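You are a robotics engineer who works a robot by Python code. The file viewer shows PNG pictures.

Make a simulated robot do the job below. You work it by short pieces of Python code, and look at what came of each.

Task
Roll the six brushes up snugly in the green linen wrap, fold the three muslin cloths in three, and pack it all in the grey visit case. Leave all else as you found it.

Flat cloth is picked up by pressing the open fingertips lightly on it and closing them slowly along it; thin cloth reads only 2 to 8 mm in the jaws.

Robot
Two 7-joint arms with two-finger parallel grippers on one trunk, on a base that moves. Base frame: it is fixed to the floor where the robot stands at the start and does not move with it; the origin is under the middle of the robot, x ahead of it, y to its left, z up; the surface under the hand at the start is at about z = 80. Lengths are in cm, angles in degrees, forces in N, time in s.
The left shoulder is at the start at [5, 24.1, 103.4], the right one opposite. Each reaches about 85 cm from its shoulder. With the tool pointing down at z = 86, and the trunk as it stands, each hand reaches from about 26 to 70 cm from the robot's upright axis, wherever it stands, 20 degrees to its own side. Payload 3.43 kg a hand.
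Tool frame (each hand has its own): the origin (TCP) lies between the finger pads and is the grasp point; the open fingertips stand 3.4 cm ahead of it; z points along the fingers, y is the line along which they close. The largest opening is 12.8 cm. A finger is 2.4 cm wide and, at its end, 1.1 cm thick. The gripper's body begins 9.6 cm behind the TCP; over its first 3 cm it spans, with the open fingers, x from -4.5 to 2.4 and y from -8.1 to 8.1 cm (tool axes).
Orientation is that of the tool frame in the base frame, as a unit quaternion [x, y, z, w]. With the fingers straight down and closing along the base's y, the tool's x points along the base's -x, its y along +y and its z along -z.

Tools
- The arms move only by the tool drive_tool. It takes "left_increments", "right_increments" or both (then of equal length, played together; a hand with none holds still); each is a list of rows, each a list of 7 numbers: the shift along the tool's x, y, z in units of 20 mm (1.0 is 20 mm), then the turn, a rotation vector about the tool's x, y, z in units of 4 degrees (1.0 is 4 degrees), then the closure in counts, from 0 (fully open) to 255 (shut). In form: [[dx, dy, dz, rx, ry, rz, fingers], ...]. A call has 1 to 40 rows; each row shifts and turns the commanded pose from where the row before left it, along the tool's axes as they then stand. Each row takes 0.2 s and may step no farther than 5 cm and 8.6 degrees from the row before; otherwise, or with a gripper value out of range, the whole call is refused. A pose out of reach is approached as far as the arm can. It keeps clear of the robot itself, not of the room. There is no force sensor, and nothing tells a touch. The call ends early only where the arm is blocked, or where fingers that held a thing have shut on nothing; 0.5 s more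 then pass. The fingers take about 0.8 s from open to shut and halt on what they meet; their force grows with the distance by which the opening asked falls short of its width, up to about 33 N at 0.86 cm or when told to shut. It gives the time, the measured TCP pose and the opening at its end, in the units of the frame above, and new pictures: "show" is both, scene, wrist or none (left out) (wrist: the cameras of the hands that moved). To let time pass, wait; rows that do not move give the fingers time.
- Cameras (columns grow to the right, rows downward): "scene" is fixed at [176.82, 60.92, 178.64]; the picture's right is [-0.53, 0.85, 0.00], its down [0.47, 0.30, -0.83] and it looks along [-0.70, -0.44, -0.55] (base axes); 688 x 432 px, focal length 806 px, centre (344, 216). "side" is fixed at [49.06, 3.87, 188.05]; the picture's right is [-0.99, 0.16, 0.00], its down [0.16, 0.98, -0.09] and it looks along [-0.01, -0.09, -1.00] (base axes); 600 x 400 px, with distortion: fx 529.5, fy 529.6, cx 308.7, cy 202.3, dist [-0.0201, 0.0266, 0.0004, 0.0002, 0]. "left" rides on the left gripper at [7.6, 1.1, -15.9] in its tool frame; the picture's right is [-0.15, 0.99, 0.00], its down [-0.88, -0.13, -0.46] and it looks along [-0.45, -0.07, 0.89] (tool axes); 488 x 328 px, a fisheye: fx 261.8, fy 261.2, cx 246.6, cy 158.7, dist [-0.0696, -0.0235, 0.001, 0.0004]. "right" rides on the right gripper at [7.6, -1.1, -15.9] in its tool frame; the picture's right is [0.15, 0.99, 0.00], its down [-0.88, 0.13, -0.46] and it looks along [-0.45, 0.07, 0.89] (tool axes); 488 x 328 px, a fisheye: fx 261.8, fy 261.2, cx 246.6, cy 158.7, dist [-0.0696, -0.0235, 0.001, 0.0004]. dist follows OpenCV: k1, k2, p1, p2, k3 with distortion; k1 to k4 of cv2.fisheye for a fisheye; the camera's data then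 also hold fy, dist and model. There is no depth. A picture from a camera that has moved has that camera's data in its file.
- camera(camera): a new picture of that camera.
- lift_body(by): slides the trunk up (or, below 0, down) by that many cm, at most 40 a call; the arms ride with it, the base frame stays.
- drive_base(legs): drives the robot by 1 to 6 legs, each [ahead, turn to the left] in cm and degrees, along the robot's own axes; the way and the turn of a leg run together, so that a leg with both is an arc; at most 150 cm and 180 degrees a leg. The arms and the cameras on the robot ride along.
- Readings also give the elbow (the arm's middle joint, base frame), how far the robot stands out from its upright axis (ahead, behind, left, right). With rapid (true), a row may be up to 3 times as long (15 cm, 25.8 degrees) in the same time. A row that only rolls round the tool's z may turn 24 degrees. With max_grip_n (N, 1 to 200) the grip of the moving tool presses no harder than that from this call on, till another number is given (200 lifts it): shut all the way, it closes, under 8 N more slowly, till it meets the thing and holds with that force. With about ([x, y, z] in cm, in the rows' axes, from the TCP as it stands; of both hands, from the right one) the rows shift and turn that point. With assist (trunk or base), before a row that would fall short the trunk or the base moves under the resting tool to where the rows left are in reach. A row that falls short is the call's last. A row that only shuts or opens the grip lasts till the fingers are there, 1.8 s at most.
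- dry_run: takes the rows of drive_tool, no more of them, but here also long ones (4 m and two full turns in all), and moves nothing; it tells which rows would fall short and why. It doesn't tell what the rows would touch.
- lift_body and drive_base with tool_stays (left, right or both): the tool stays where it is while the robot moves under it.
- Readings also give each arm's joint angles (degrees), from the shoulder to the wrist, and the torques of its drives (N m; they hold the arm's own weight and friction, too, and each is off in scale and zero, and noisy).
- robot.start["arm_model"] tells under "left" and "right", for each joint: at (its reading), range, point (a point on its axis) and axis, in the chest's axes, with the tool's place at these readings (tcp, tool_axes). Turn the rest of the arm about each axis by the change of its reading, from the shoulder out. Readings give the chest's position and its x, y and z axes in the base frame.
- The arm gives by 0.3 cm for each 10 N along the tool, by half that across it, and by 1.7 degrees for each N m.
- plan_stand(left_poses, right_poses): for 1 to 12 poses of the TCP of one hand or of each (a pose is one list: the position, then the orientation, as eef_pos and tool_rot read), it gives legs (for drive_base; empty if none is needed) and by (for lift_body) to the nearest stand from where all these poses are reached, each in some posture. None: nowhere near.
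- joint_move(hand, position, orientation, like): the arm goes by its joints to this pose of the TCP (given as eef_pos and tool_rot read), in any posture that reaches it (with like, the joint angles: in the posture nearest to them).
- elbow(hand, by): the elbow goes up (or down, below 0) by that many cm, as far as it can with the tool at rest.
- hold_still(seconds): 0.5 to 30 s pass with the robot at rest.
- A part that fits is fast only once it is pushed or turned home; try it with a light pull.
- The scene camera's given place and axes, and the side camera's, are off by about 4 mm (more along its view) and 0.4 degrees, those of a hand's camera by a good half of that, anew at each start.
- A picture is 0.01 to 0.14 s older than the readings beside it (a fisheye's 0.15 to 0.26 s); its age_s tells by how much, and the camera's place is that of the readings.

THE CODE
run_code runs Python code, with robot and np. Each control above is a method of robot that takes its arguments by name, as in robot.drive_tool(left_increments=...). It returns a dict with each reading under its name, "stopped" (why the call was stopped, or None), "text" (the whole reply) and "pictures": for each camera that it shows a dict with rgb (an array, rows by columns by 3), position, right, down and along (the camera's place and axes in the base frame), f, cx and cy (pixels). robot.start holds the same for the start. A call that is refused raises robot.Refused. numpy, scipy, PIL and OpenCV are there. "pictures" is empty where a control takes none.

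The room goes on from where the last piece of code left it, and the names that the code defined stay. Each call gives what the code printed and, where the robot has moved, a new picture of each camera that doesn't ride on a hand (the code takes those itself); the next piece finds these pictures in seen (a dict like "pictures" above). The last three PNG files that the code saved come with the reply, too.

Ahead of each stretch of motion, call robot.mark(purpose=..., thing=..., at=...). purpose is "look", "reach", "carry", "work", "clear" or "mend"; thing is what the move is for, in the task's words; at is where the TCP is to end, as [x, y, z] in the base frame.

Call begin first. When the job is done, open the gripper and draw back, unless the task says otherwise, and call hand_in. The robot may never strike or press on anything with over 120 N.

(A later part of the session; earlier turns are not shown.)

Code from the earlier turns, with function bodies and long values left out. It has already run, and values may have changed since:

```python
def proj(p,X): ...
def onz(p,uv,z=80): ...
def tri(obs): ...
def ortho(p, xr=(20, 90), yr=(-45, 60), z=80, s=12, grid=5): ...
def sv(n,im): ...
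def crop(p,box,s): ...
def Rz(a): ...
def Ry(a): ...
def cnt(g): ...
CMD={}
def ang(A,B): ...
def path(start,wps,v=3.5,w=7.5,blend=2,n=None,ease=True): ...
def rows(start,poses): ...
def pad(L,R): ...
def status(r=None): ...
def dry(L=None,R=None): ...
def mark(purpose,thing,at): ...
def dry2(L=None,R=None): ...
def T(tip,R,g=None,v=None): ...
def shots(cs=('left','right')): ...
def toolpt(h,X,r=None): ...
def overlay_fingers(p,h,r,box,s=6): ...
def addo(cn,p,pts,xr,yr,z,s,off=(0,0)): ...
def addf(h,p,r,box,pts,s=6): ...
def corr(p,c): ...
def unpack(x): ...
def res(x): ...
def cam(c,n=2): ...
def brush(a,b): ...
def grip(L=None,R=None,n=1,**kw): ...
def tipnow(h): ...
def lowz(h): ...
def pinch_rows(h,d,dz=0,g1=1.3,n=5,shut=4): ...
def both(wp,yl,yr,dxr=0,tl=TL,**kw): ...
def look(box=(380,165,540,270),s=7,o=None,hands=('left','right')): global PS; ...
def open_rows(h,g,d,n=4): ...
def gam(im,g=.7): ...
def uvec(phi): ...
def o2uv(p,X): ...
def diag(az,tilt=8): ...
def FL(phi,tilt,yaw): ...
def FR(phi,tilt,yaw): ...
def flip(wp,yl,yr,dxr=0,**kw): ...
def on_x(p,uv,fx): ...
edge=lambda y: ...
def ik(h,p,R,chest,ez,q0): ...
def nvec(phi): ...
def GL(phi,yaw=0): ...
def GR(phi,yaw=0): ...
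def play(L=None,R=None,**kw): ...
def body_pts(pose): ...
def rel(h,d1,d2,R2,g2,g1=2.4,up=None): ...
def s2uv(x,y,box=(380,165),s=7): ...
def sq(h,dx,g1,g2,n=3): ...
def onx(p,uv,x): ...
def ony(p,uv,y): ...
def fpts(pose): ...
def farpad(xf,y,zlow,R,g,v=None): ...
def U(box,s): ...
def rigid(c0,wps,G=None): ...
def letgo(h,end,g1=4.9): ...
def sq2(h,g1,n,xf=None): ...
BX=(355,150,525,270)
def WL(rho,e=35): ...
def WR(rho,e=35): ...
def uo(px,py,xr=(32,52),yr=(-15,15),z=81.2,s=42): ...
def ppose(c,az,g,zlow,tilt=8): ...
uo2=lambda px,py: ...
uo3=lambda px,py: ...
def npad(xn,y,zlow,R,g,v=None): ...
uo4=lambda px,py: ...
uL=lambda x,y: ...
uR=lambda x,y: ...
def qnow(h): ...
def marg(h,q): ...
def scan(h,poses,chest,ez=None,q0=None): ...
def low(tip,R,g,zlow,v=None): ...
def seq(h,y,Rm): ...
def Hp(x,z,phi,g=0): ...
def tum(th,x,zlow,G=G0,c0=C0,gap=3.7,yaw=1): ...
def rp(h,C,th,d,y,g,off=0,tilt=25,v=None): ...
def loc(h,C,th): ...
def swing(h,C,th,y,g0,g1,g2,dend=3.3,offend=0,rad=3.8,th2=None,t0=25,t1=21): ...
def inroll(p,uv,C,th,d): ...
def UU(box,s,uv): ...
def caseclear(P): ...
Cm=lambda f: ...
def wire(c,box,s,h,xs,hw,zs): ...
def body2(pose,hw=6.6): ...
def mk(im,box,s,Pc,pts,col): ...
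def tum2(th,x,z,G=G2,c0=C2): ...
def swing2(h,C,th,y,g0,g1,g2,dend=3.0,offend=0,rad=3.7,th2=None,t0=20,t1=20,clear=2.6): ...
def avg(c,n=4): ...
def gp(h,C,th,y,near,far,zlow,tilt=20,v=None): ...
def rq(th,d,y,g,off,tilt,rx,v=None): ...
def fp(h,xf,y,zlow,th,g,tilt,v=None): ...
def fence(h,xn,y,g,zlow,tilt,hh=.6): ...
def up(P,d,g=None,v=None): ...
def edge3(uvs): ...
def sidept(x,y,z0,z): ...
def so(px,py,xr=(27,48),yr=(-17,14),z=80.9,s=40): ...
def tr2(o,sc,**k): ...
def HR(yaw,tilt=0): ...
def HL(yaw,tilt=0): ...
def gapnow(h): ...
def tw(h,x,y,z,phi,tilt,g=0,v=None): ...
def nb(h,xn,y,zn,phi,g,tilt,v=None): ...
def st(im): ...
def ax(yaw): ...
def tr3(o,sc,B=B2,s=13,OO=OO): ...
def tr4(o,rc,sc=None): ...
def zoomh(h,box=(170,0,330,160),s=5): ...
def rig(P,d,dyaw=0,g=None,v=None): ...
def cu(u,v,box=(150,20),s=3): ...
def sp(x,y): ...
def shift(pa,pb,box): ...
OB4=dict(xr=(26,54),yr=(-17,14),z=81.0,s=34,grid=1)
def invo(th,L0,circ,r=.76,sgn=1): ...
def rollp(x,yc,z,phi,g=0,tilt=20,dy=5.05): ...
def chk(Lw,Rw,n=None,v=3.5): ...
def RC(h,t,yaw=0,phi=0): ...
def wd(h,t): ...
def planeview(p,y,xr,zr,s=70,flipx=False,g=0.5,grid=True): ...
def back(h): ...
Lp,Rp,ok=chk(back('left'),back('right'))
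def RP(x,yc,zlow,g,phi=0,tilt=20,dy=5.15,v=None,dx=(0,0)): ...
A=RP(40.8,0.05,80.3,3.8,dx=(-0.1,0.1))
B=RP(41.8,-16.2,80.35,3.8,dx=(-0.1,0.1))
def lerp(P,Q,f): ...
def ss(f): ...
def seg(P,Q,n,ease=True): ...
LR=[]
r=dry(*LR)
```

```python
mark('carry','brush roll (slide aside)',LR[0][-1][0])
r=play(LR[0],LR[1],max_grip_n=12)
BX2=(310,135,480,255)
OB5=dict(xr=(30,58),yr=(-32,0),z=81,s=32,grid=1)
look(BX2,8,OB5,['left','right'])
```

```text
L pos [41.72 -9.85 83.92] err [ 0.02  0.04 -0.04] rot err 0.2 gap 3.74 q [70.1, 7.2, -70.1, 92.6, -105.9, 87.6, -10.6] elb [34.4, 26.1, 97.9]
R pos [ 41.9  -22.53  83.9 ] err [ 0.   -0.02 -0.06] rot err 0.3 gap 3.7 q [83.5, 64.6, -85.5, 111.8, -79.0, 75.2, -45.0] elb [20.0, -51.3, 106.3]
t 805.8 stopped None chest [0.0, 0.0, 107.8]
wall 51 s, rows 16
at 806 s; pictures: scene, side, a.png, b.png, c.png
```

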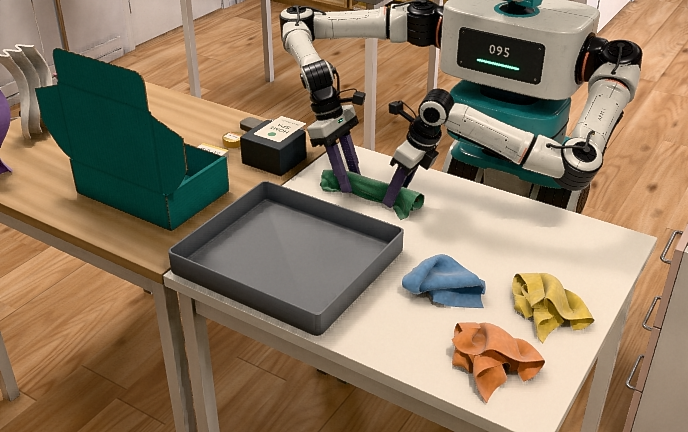

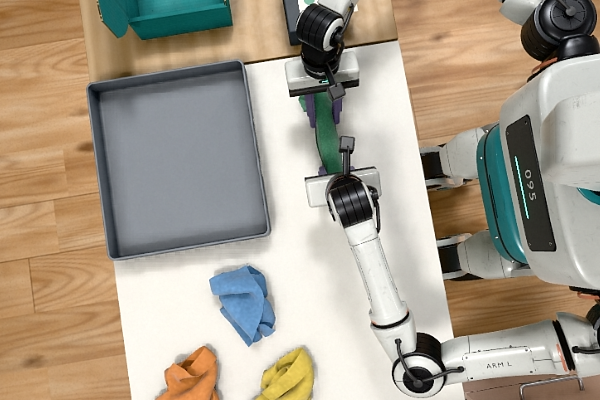

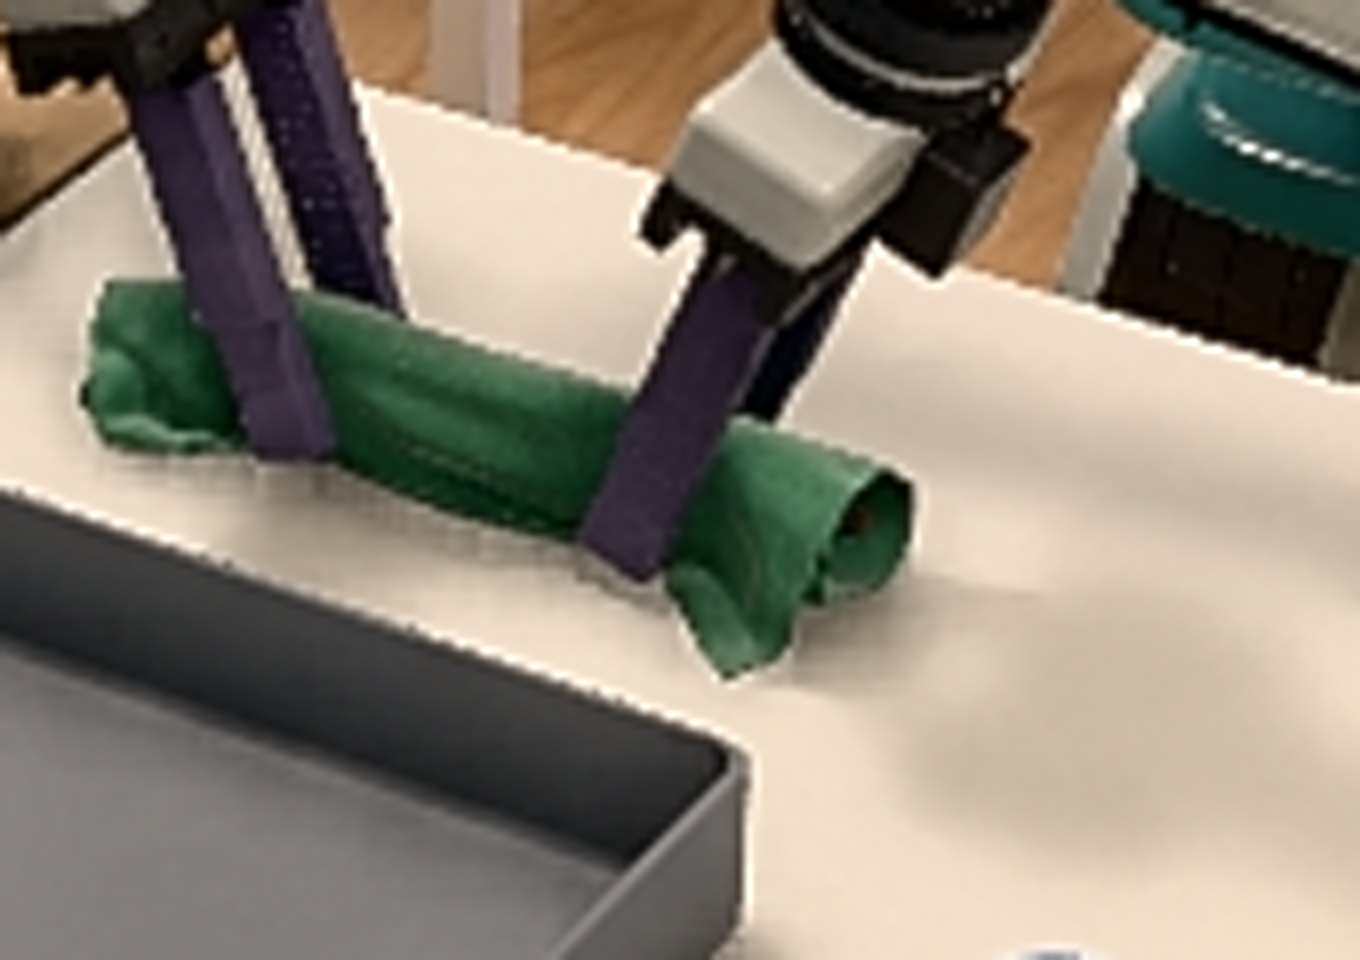

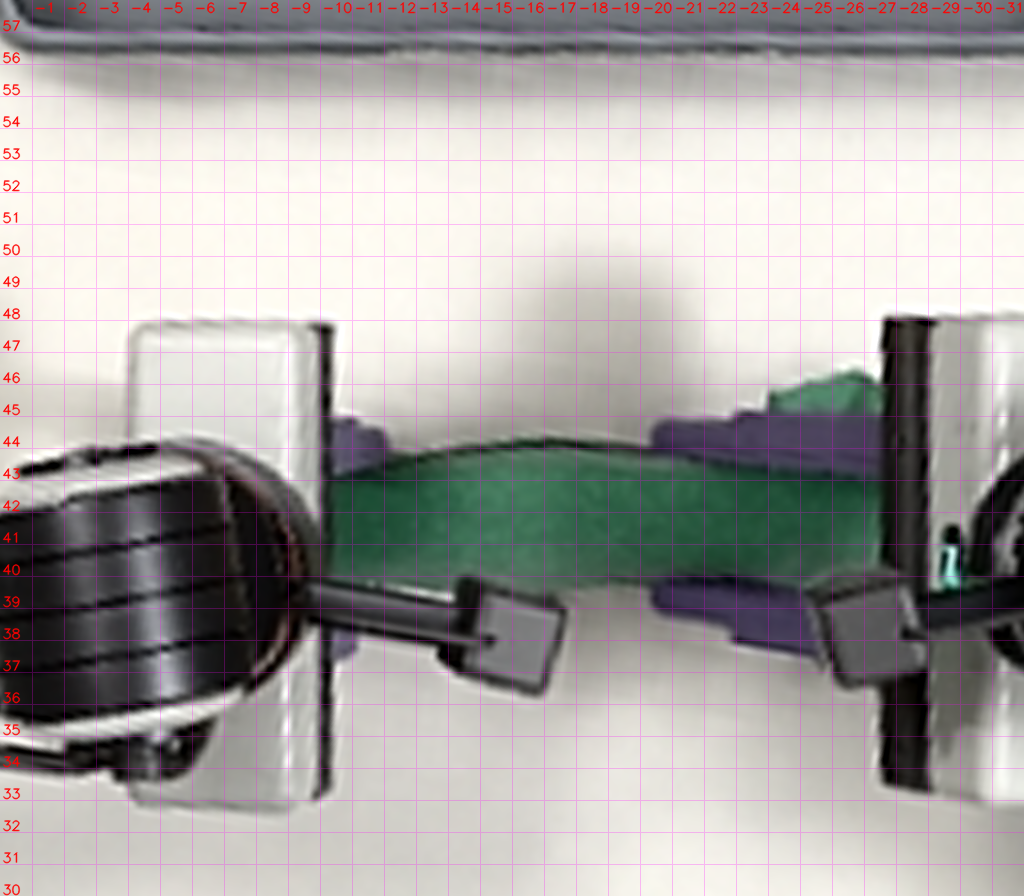

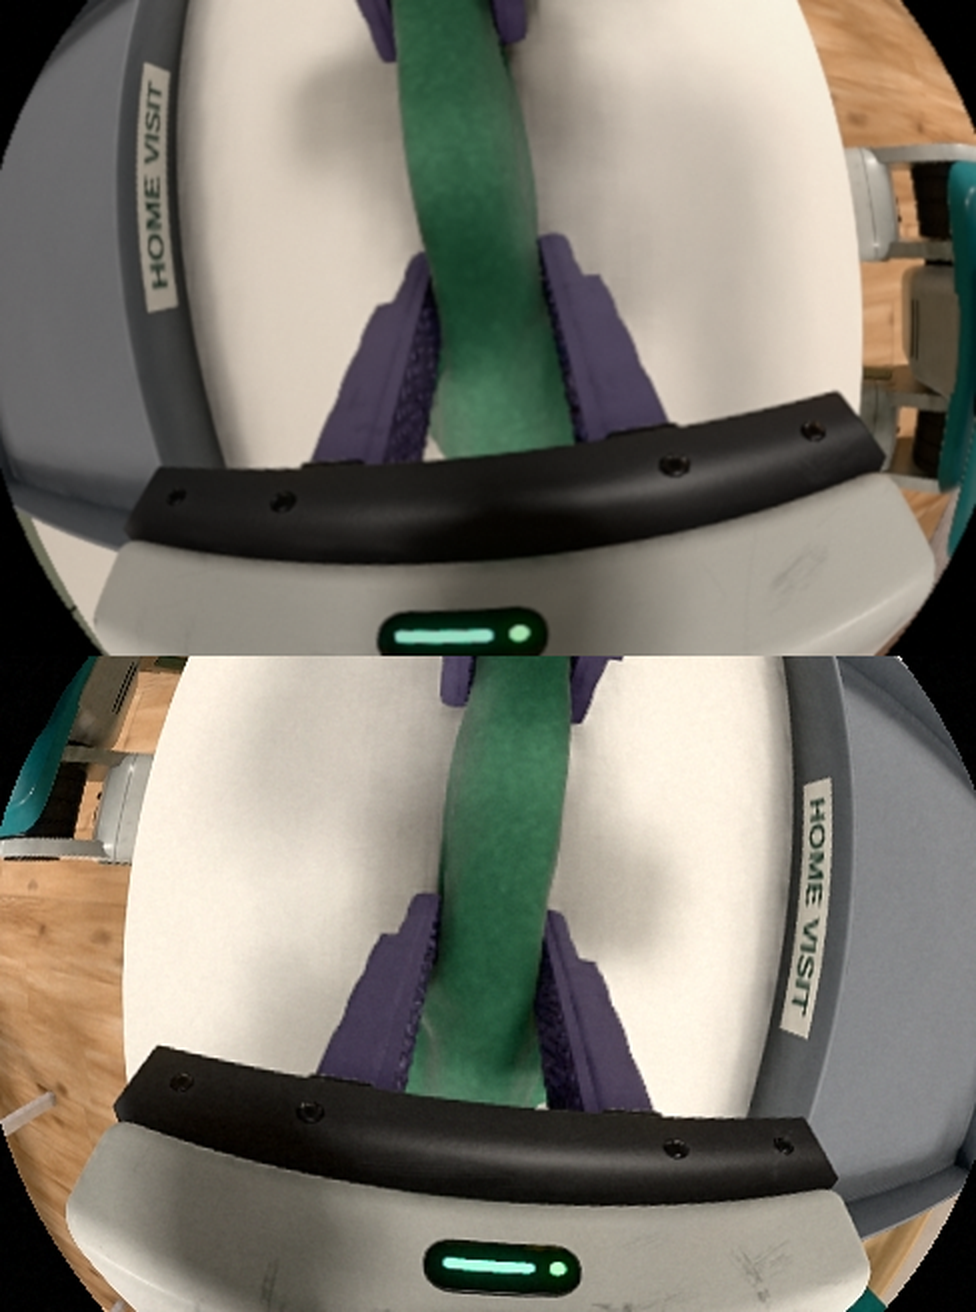

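```python
pa=avg('scene',8); pb=avg('side',8)
sv('a.png',crop(pa,(395,245,500,318),12))
sv('b.png',ortho(pb,(54,74),(2,25),81.5,48,1))
sv('c.png',crop(pa,(440,262,605,412),7))
```

```text
at 806 s; pictures: a.png, b.png, c.png
```

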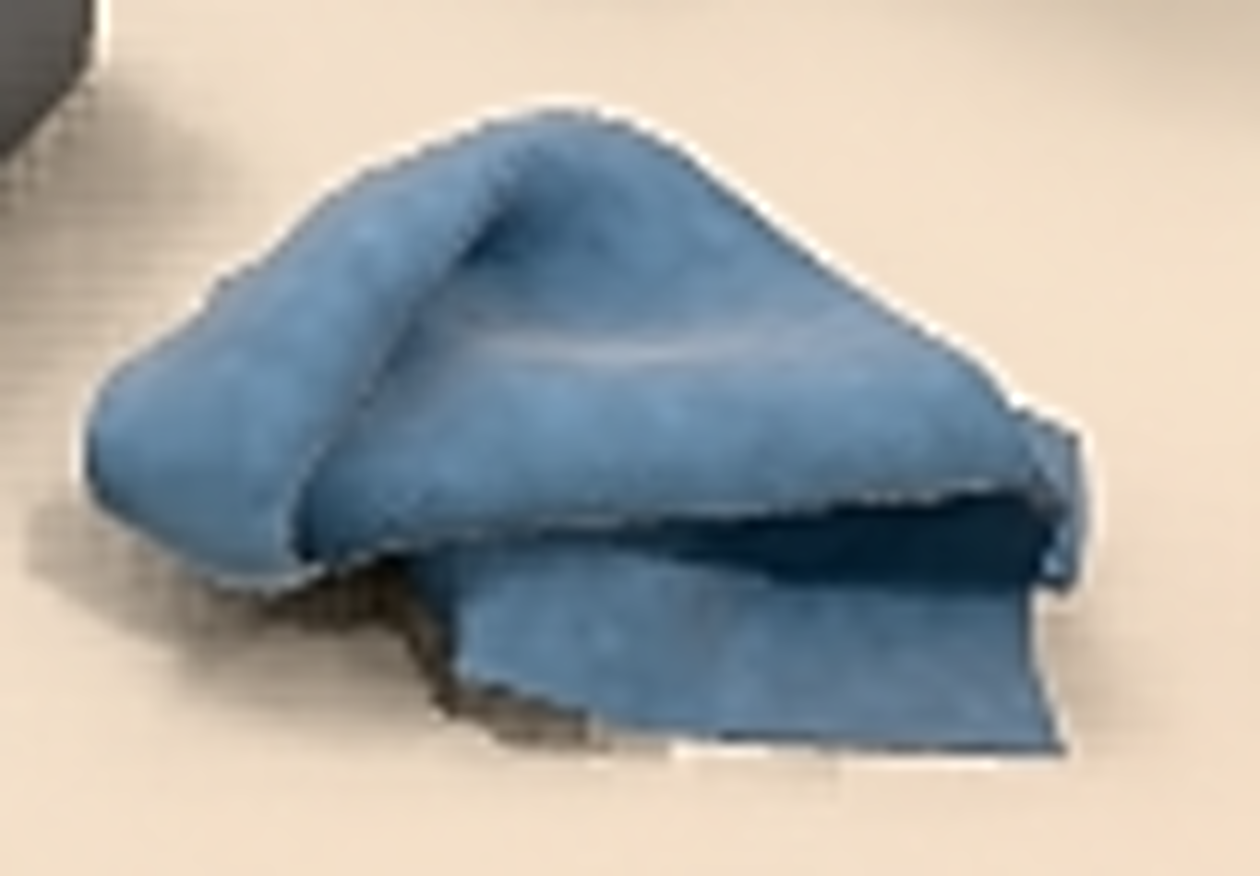

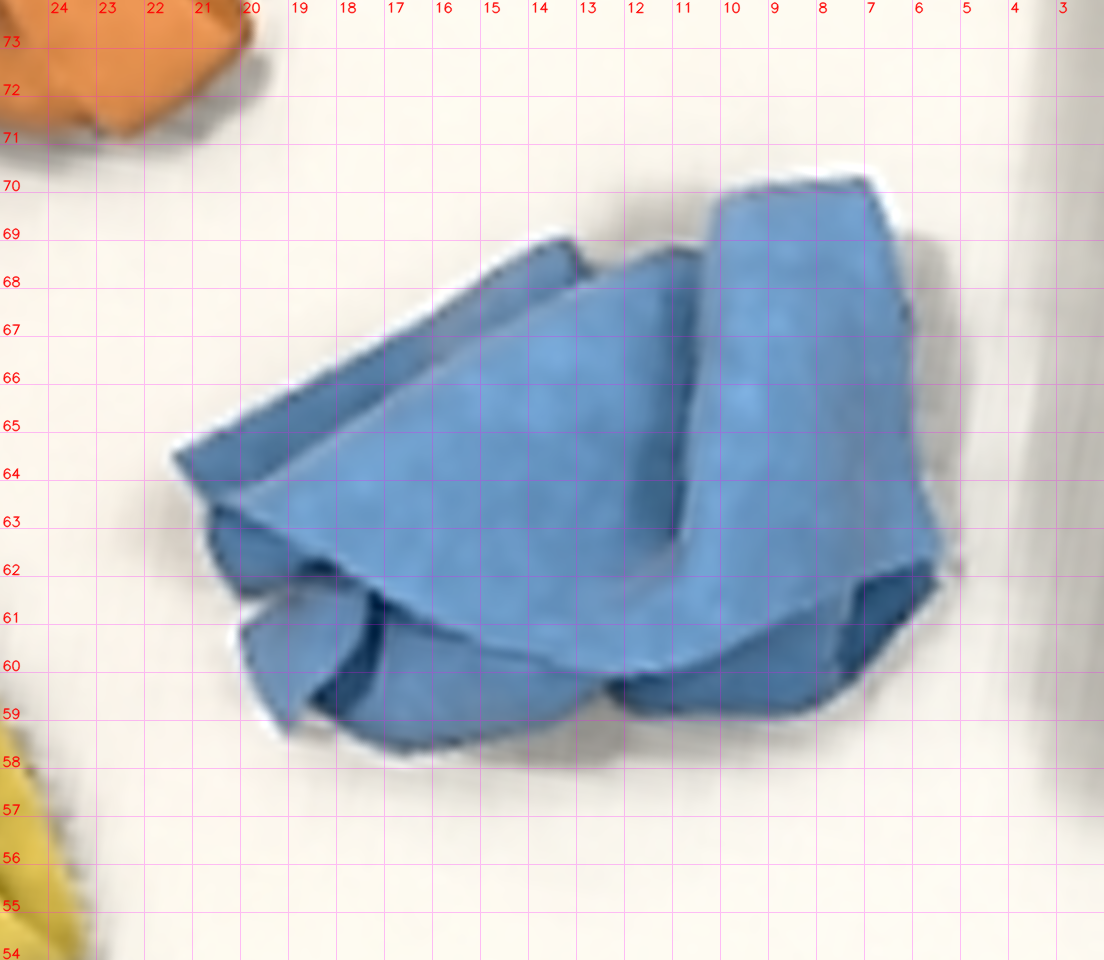

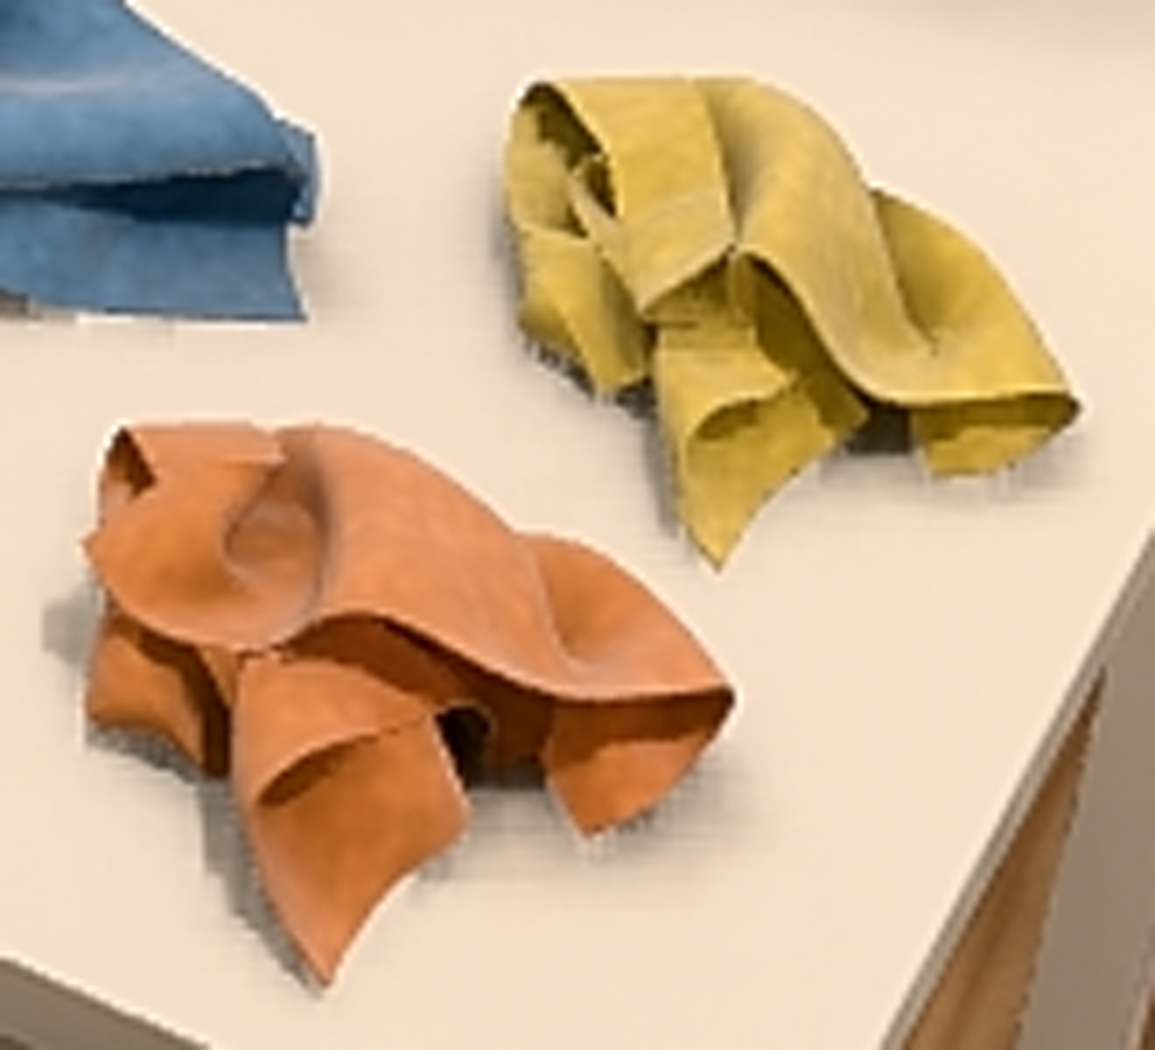

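```python
def o2p(p,px,py,xr,yr,z,s):
    return proj(p,np.array([xr[1]-py/s, yr[1]-px/s, z]))
def c2p(box,s,u,v): return (box[0]+(u+0.5)/s-0.5, box[1]+(v+0.5)/s-0.5)
O=((54,74),(2,25),81.5,48); Bc=(395,245,500,318)
for nm,o,c in [('C1',(172,455),(1065,752)),('C2a',(285,735),(1080,435)),('C2a2',(285,735),(1080,588)),('C2b',(238,630),(1080,588)),('C2b2',(238,630),(1080,435)),('apex',(215,508),(1040,490)),('far',(570,237),(455,670)),('ridgeL',(720,195),(300,580)),('ridgeR',(870,178),(88,460))]:
    print(nm,tri([(pb,np.ravel(o2p(pb,*o,*O))),(pa,c2p(Bc,12,*c))]))
```

```text
C1 (array([64.7 , 21.61, 80.25]), [0.01, 0.01])
C2a (array([58.69, 19.07, 81.47]), [0.0, 0.0])
C2a2 (array([58.94, 19.47, 78.64]), [0.01, 0.01])
C2b (array([61.  , 20.21, 80.38]), [0.0, 0.0])
C2b2 (array([60.7 , 19.79, 83.12]), [0.01, 0.01])
apex (array([63.13, 20.14, 83.79]), [0.03, 0.03])
far (array([69.12, 13.12, 81.25]), [0.03, 0.03])
ridgeL (array([69.67, 10.24, 82.24]), [0.3, 0.3])
ridgeR (array([69.92,  6.85, 83.33]), [0.03, 0.03])
at 806 s; pictures: none, as the robot has not moved
```

```python
def off(h):
    P=CMD[h]; return [up(P,(0,0,0.02),5.0),up(P,(0,0,0.05),6.2),up(P,(0,0,0.1),7.0),up(P,(0,0,0.5),7.2)]
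L0=[tuple(p[:3]) for p in off('left')]; R0=[tuple(p[:3]) for p in off('right')]
Rl=Rz(-15)@Ry(-8)@RC('left',8)
Lw=[up(L0[-1],(0,1.5,9),7.0,2.5), T((52,8,95),Rz(-45)@RC('left',10),5.0), T((58.5,22,88.0),Rl,4.0)]
Rw=[up(R0[-1],(0,-1,9),7.0,2.5), T((42,-14,96),FR(0,35,0),6.0)]
Lp=L0+path(L0[-1],Lw,v=4.0); Rp=R0+path(R0[-1],Rw,v=3.0)
print(len(Lp),len(Rp))
print(RC('left',0), FL(0,0,0), Rz(90)@RC('left',0))
```

```text
32 13
[[-1.  0.  0.]
 [ 0.  1.  0.]
 [ 0.  0. -1.]] [[-0. -1.  0.]
 [-1.  0.  0.]
 [ 0.  0. -1.]] [[-0. -1.  0.]
 [-1.  0.  0.]
 [ 0.  0. -1.]]
at 806 s; pictures: none, as the robot has not moved
```

```python
Rl=Ry(-8)@Rz(15)@RC('left',0)
Lw=[up(L0[-1],(0,1.5,9),7.0,2.5), T((52,8,94),Rz(50)@RC('left',6),5.0), T((59,21.5,88.0),Rl,4.0)]
Rw=[up(R0[-1],(0,-1,9),7.0,2.5), T((42,-14,96),FR(0,35,0),6.0)]
Lp=L0+path(L0[-1],Lw,v=4.0); Rp=R0+path(R0[-1],Rw,v=2.0)
print(len(Lp),len(Rp))
n=max(len(Lp),len(Rp)); Lp=Lp+[Lp[-1]]*(n-len(Lp)); Rp=Rp+[Rp[-1]]*(n-len(Rp))
r=dry(Lp,Rp); print(r['text'][:300])
if 'every row' in r['text']:
    mark('clear','brush roll',Lp[7][0])
    r=play(Lp[:8],Rp[:8],max_grip_n=200) if False else None
    mark('reach','blue muslin cloth',Lp[-1][0])
    r=play(Lp,Rp,max_grip_n=200)
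    look(BX2,8,OB5,['left','right'])
```

```text
21 15
21 rows; every row is in reach
every row is in reach
L pos [58.53 21.53 91.4 ] err [0.   0.03 0.03] rot err 0.3 gap 4.14 q [91.0, 33.6, -78.6, 75.3, -97.5, 95.6, -124.5] elb [31.9, 39.6, 108.7]
R pos [ 41.94 -15.97  98.78] err [-0.06 -0.02 -0.01] rot err 0.2 gap 5.98 q [93.8, 60.4, -75.4, 108.8, -60.0, 79.2, -39.2] elb [21.9, -50.1, 109.4]
t 810.8 stopped None chest [0.0, 0.01, 107.81]
wall 30 s, rows 21
at 811 s; pictures: scene, side, a.png, b.png, c.png
```

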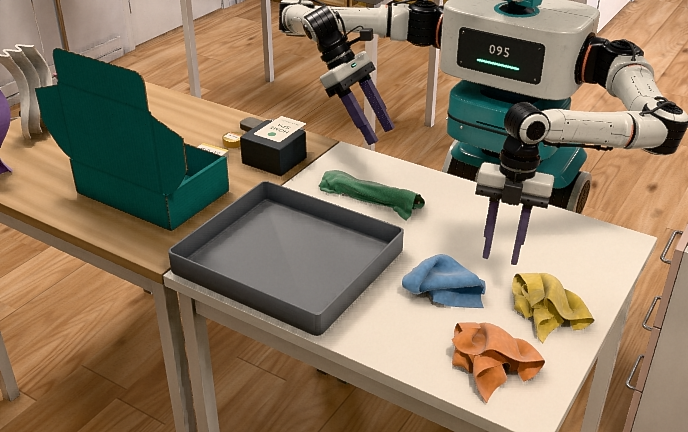

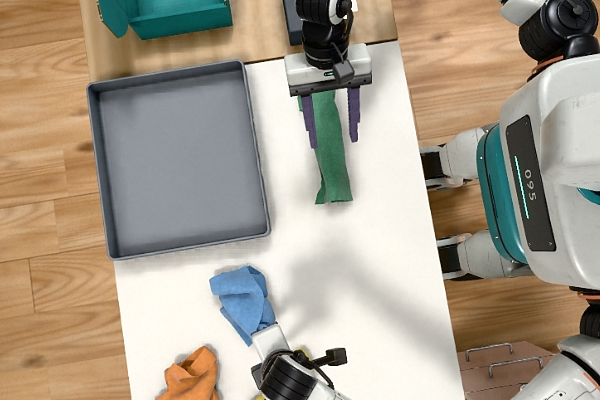

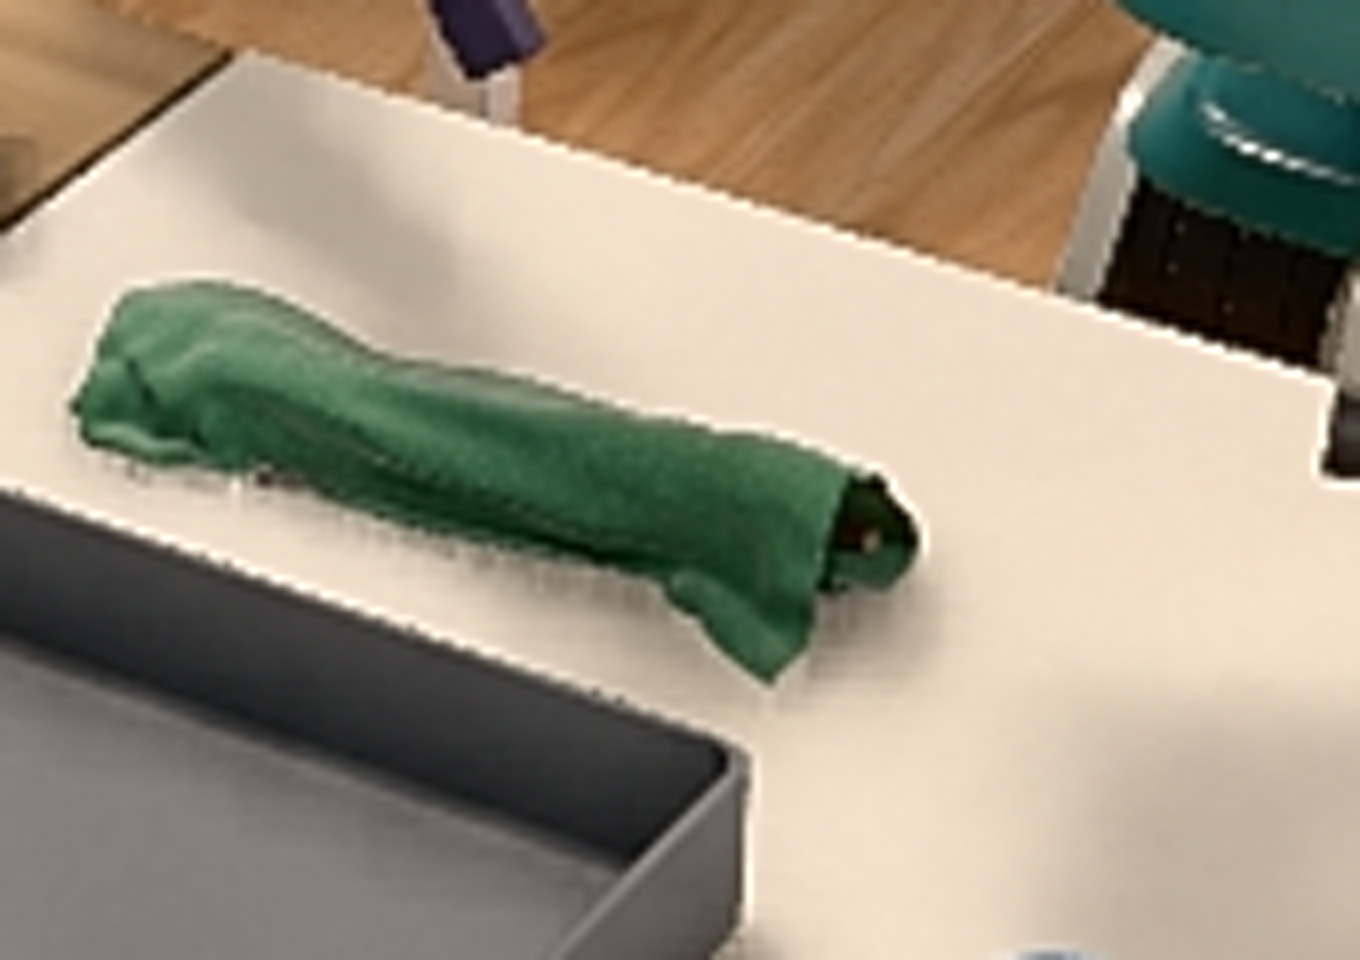

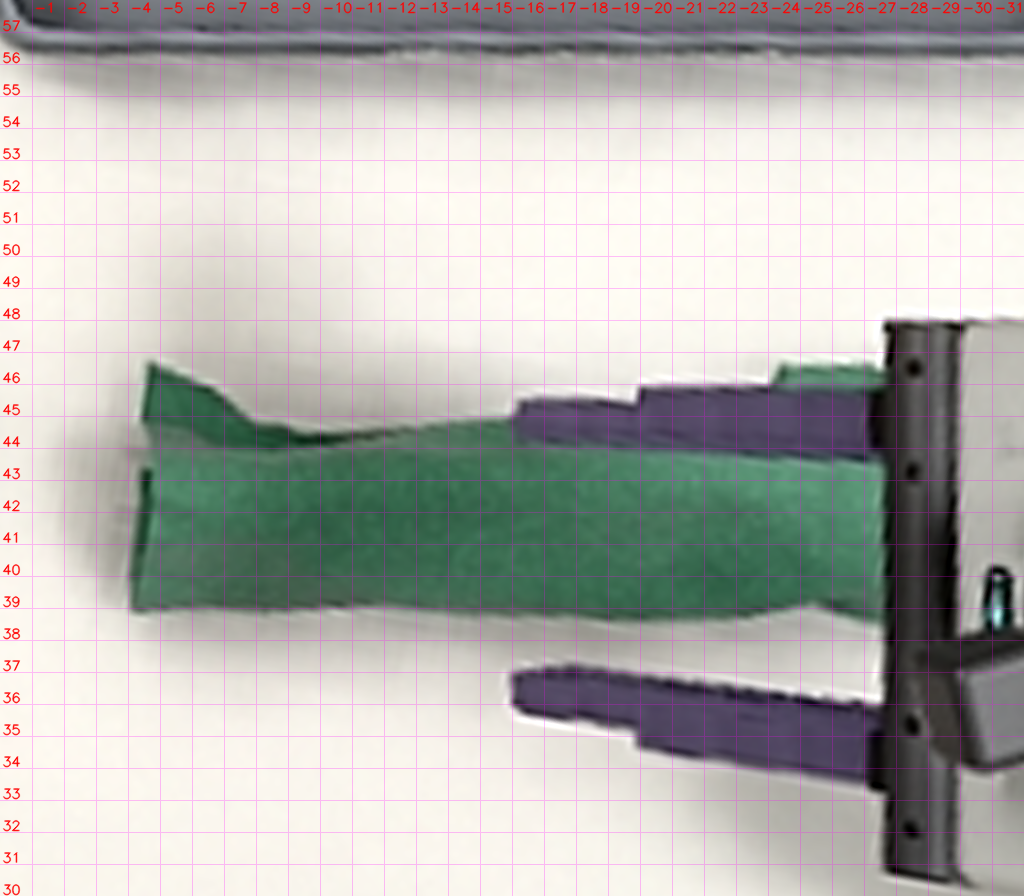

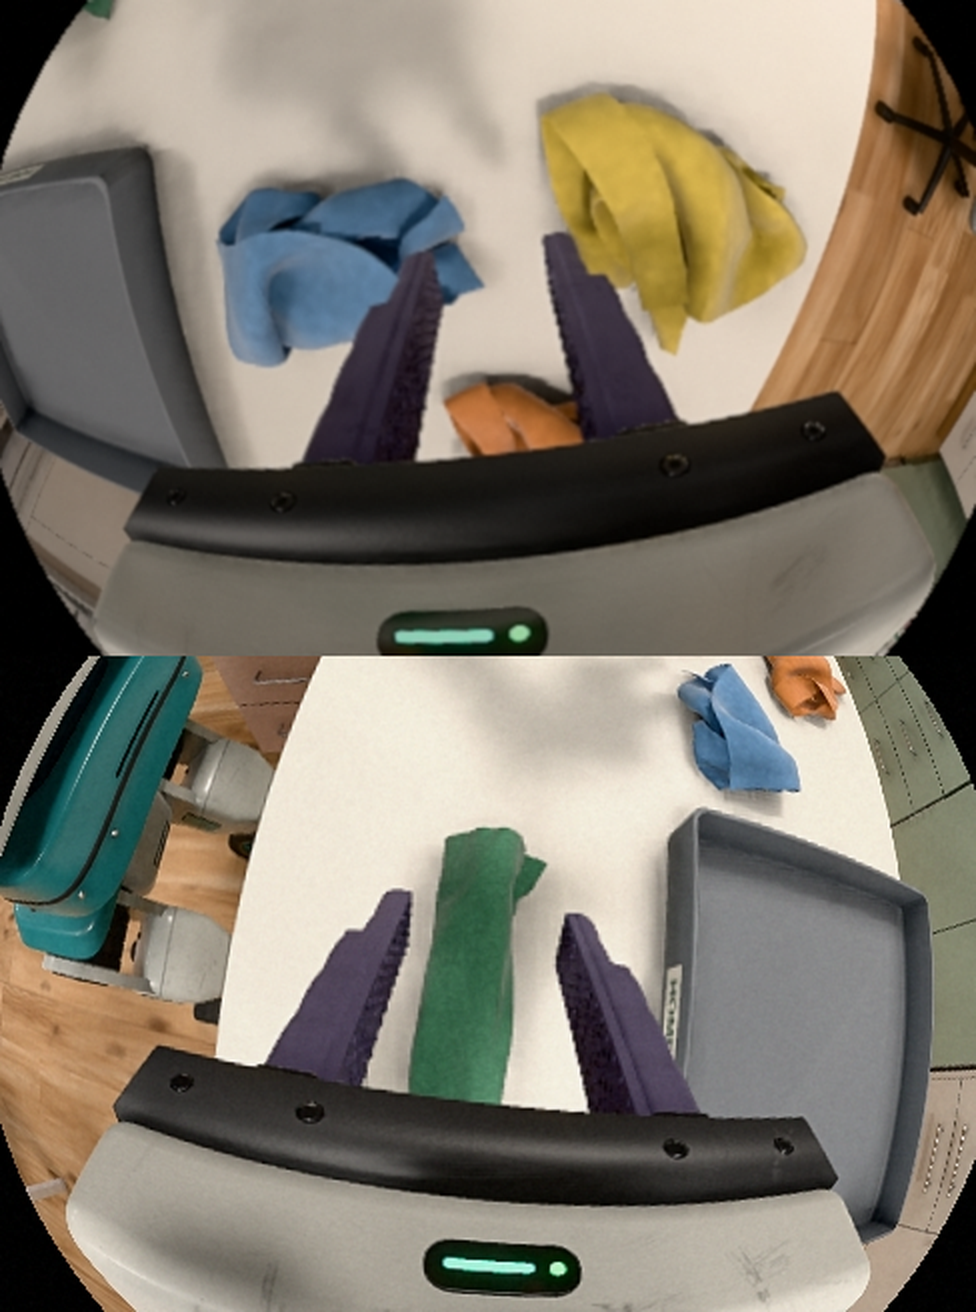

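```python
pl=avg('left',8); pr=avg('right',8)
sv('a.png',gam(crop(pl,(100,75,255,195),8),0.75))
sv('b.png',gam(crop(pr,(330,0,410,80),12),0.75))
sv('c.png',gam(crop(pl,(260,35,415,185),7),0.9))
```

```text
at 811 s; pictures: a.png, b.png, c.png
```

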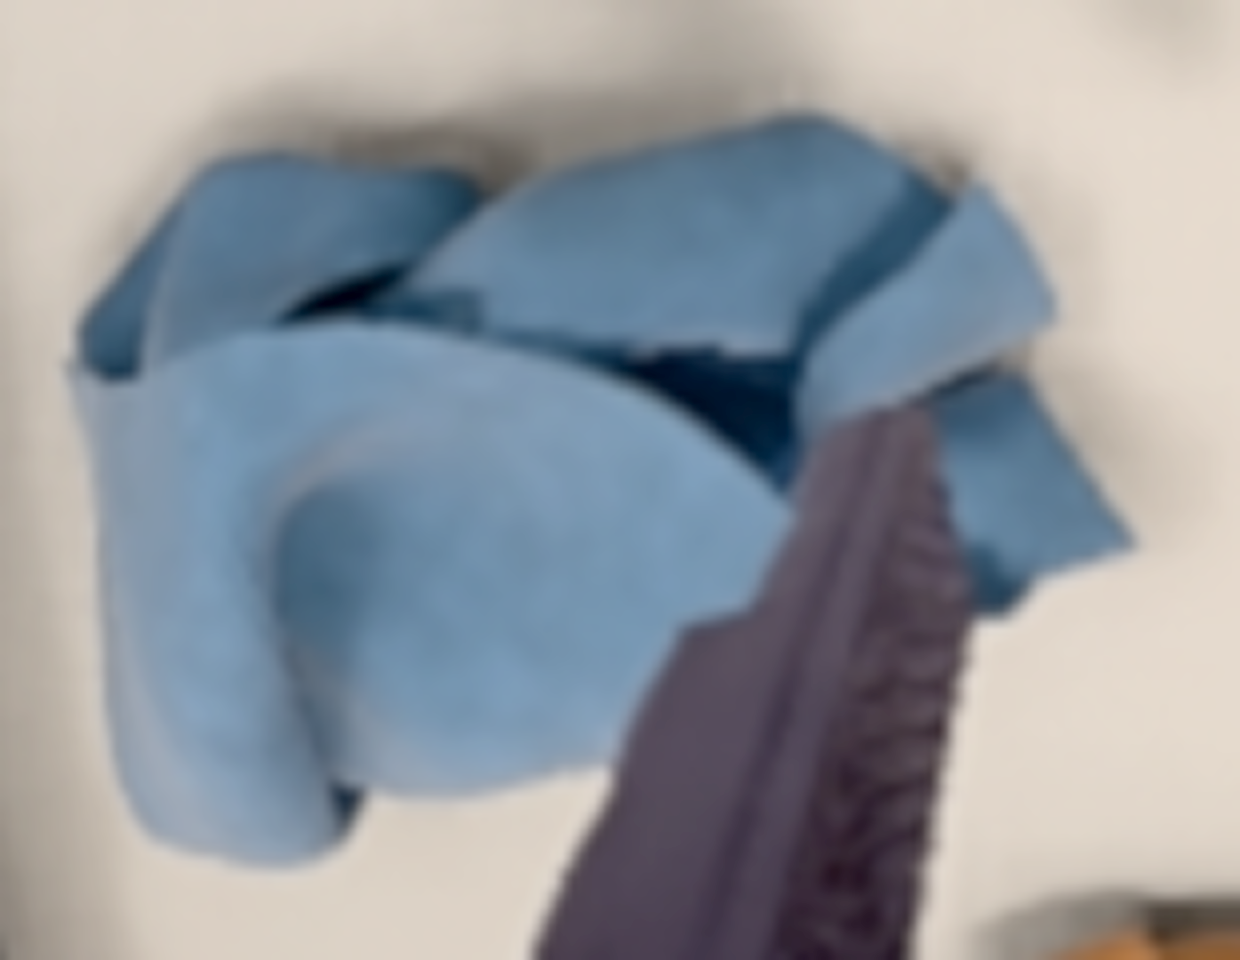

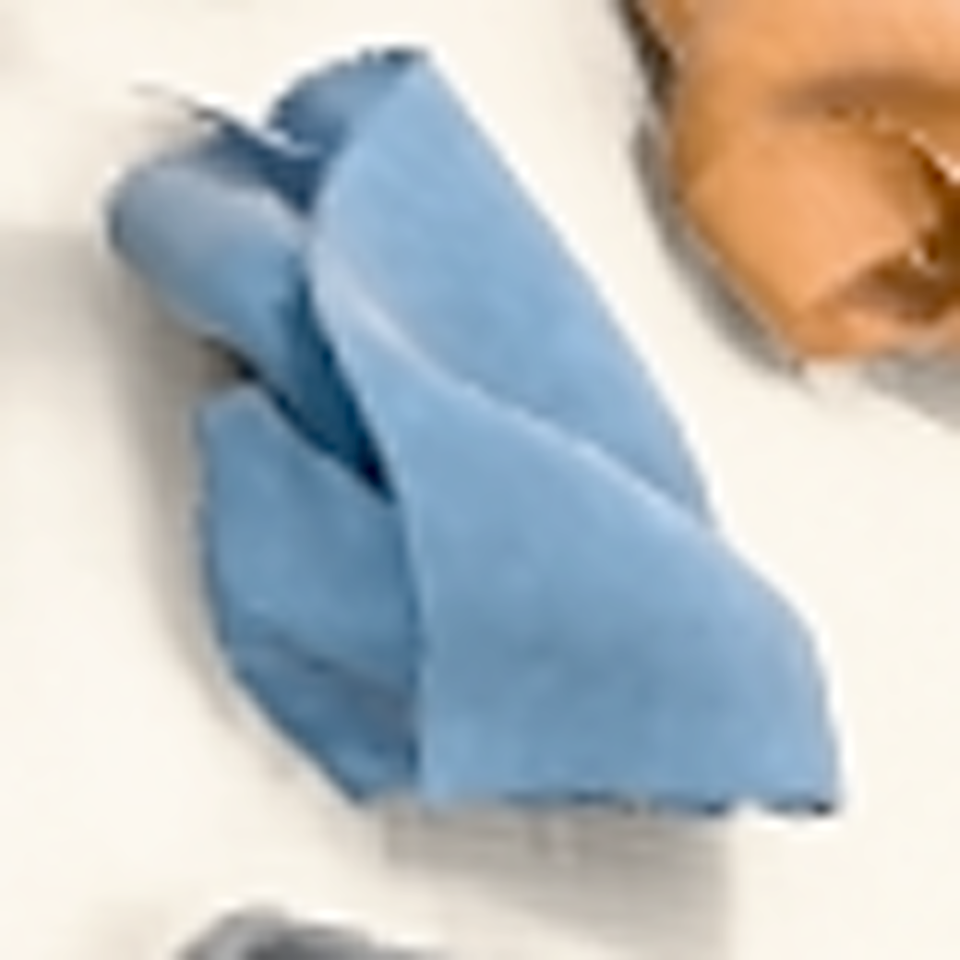

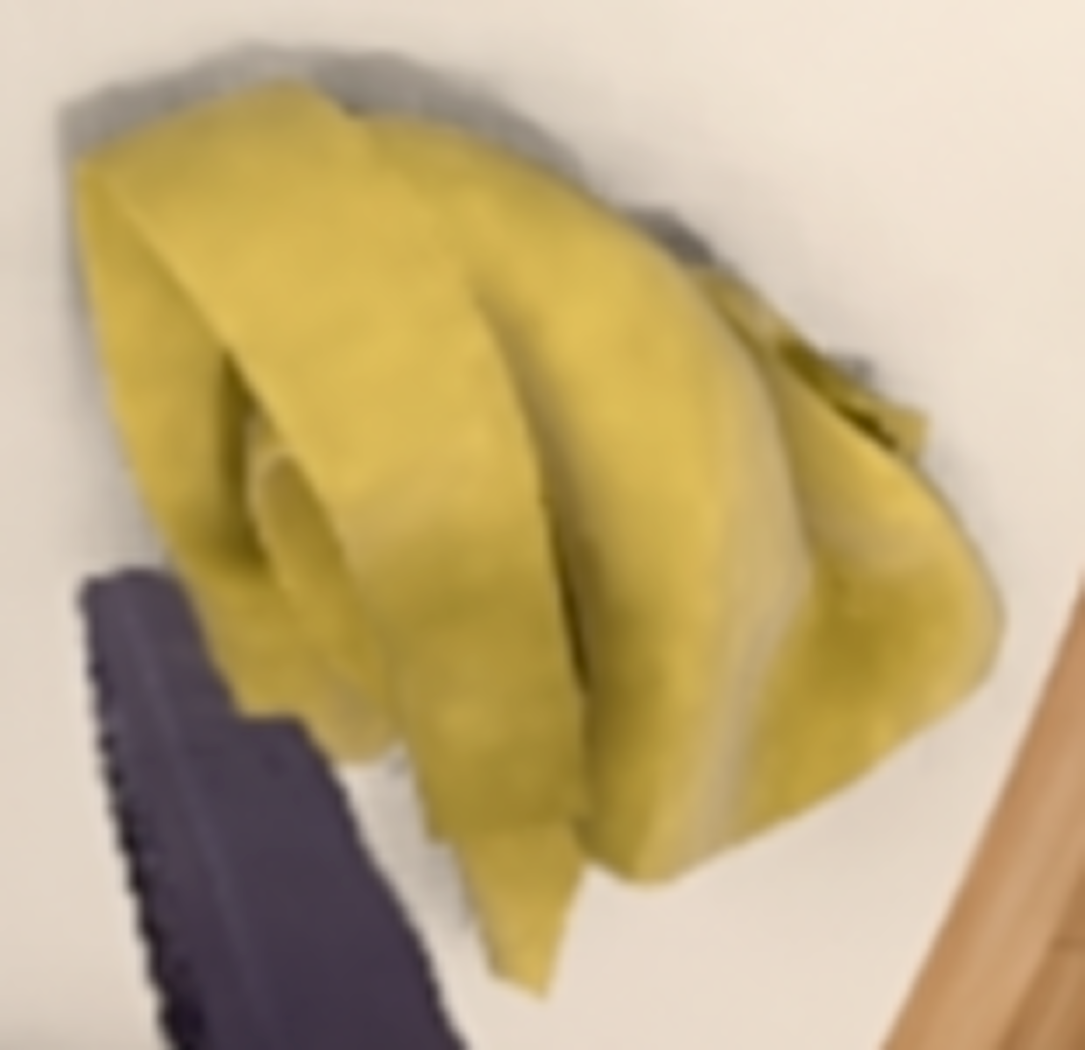

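```python
Bl=(100,75,255,195)
print('C1',onz(pl,c2p(Bl,8,1137,546),80.25),'e2',onz(pl,c2p(Bl,8,1020,372),80.25),'e1',onz(pl,c2p(Bl,8,1035,578),80.25))
print(FL(0,40,29))
def frame(yax,lean,tilt,cam_sign=1):
    # closing axis yax (horizontal), wrist leaning toward 'lean' (horizontal, perpendicular to yax)
    yax=np.array([yax[0],yax[1],0.]); yax/=np.linalg.norm(yax)
    l=np.array([lean[0],lean[1],0.]); l-=yax*(l@yax); l/=np.linalg.norm(l)
    t=np.radians(tilt); z=-np.sin(t)*l+np.array([0,0,-np.cos(t)])
    x=cam_sign*(-np.cos(t)*l+np.array([0,0,np.sin(t)])); y=np.cross(z,x)
    return np.stack([x,y,z],1)
def epose(corner,e_in,n_out,tilt,ins,inner,gap,zlow,cam_sign=1,v=None):
    e=np.array([*e_in,0.]); e/=np.linalg.norm(e); n=np.array([*n_out,0.]); n-=e*(n@e); n/=np.linalg.norm(n)
    R=frame(n,-e,tilt,cam_sign); t=np.radians(tilt)
    tip=np.array([corner[0],corner[1],zlow])+e*(ins+1.2*np.cos(t))+np.array([0,0,1.2*np.sin(t)])+n*(gap/2-inner)
    tcp=tip-3.4*R[:,2]
    return (tcp,R,gap) if v is None else (tcp,R,gap,v)
C1=(64.7,21.6); e=(0.475,-0.88); nn=(0.88,0.475)
P=epose(C1,e,nn,40,0.9,1.4,2.7,80.3)
print(P, fpts(P)[:,2].min())
e3=np.array([*e,0])
Lw=[up(P,-e3*3.8+np.array([0,0,4.0]),2.7), up(P,-e3*2.0+np.array([0,0,0.6]),2.7,1.5), (P[0],P[1],P[2],1.0)]
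Lp=path(CMD['left'],Lw,v=3.0)
r=dry(Lp,None); print(r['text'][:300])
for p in Lp: q=fpts(p); print(np.round(p[0]+3.4*p[1][:,2],1),round(q[:,2].min(),2))
```

```text
C1 [64.83 21.61 80.25] e2 [62.18 19.75 80.25] e1 [65.54 20.18 80.25]
[[ 0.48 -0.87  0.  ]
 [-0.67 -0.37 -0.64]
 [ 0.56  0.31 -0.77]]
(array([64.48, 21.9 , 83.68]), array([[ 0.36, -0.88,  0.31],
       [-0.67, -0.47, -0.57],
       [ 0.64, -0.  , -0.77]]), 2.7) 80.3
22 rows; every row is in reach
every row is in reach
[59.  21.5 87.9] 87.64
[59.2 21.6 87.7] 87.39
[59.4 21.7 87.5] 87.09
[59.6 21.8 87.3] 86.81
[59.9 21.9 87.1] 86.45
[60.1 22.  86.8] 86.11
[60.4 22.  86.6] 85.81
[60.7 22.1 86.5] 85.54
[61.  22.2 86.3] 85.3
[61.3 22.3 86.1] 85.09
[61.7 22.5 85.9] 84.9
[62.1 22.6 85.7] 84.74
[62.4 22.7 85.6] 84.6
[62.8 22.9 85.4] 84.49
[63.2 23.1 85.3] 84.39
[63.6 23.1 84.9] 84.08
[64.  22.8 84. ] 83.2
[64.3 22.2 82.7] 81.94
[64.7 21.5 81.8] 81.01
[65.1 20.8 81.3] 80.56
[65.4 20.2 81.1] 80.36
[65.5 20.  81.1] 80.3
at 811 s; pictures: scene, side
```

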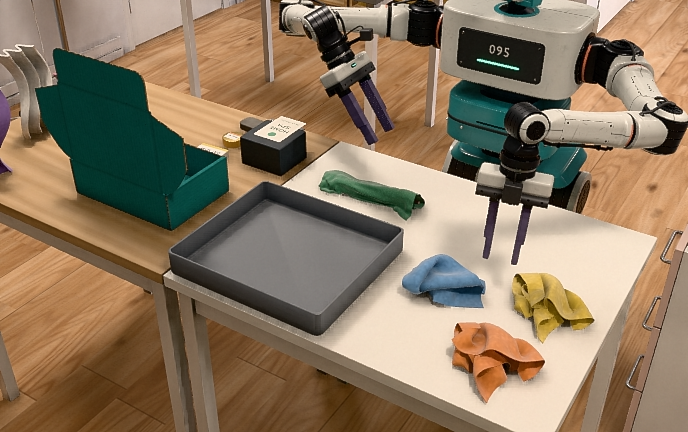

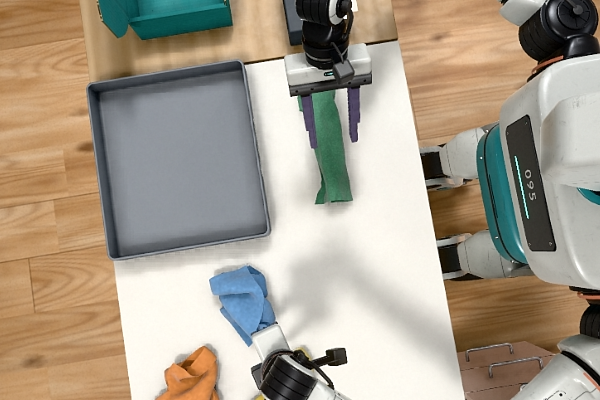

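```python
P=epose(C1,e,nn,40,0.9,1.3,2.6,80.3)
Lw=[up(P,-e3*4.0+np.array([0,0,4.2]),2.6), up(P,-e3*2.9+np.array([0,0,0.6]),2.6,2.0), (P[0],P[1],P[2],1.2)]
Lp=path(CMD['left'],Lw,v=3.0)
r=dry(Lp,None)
if 'every row' in r['text']:
    mark('reach','blue muslin cloth (corner)',Lp[-1][0])
    r=play(Lp,None)
    print(lowz('left'))
    pl=avg('left',4); pa=avg('scene',4)
    sv('a.png',gam(crop(pl,(150,50,350,220),6),0.75)); sv('b.png',crop(pa,(420,235,540,330),10))
```

```text
21 rows; every row is in reach
L pos [64.6  21.84 83.68] err [ 0.07 -0.08  0.  ] rot err 0.3 gap 2.62 q [70.2, 41.1, -64.6, 64.2, -80.3, 65.2, -47.9] elb [28.4, 43.1, 100.3]
R pos [ 41.94 -15.97  98.77] err [-0.06 -0.02 -0.02] rot err 0.2 gap 5.98 q [93.8, 60.4, -75.4, 108.8, -60.0, 79.2, -39.2] elb [21.9, -50.1, 109.5]
t 815.3 stopped None chest [0.0, -0.01, 107.81]
wall 4 s, rows 21
[np.float64(80.29), np.float64(80.3)]
at 815 s; pictures: scene, side, a.png, b.png
```

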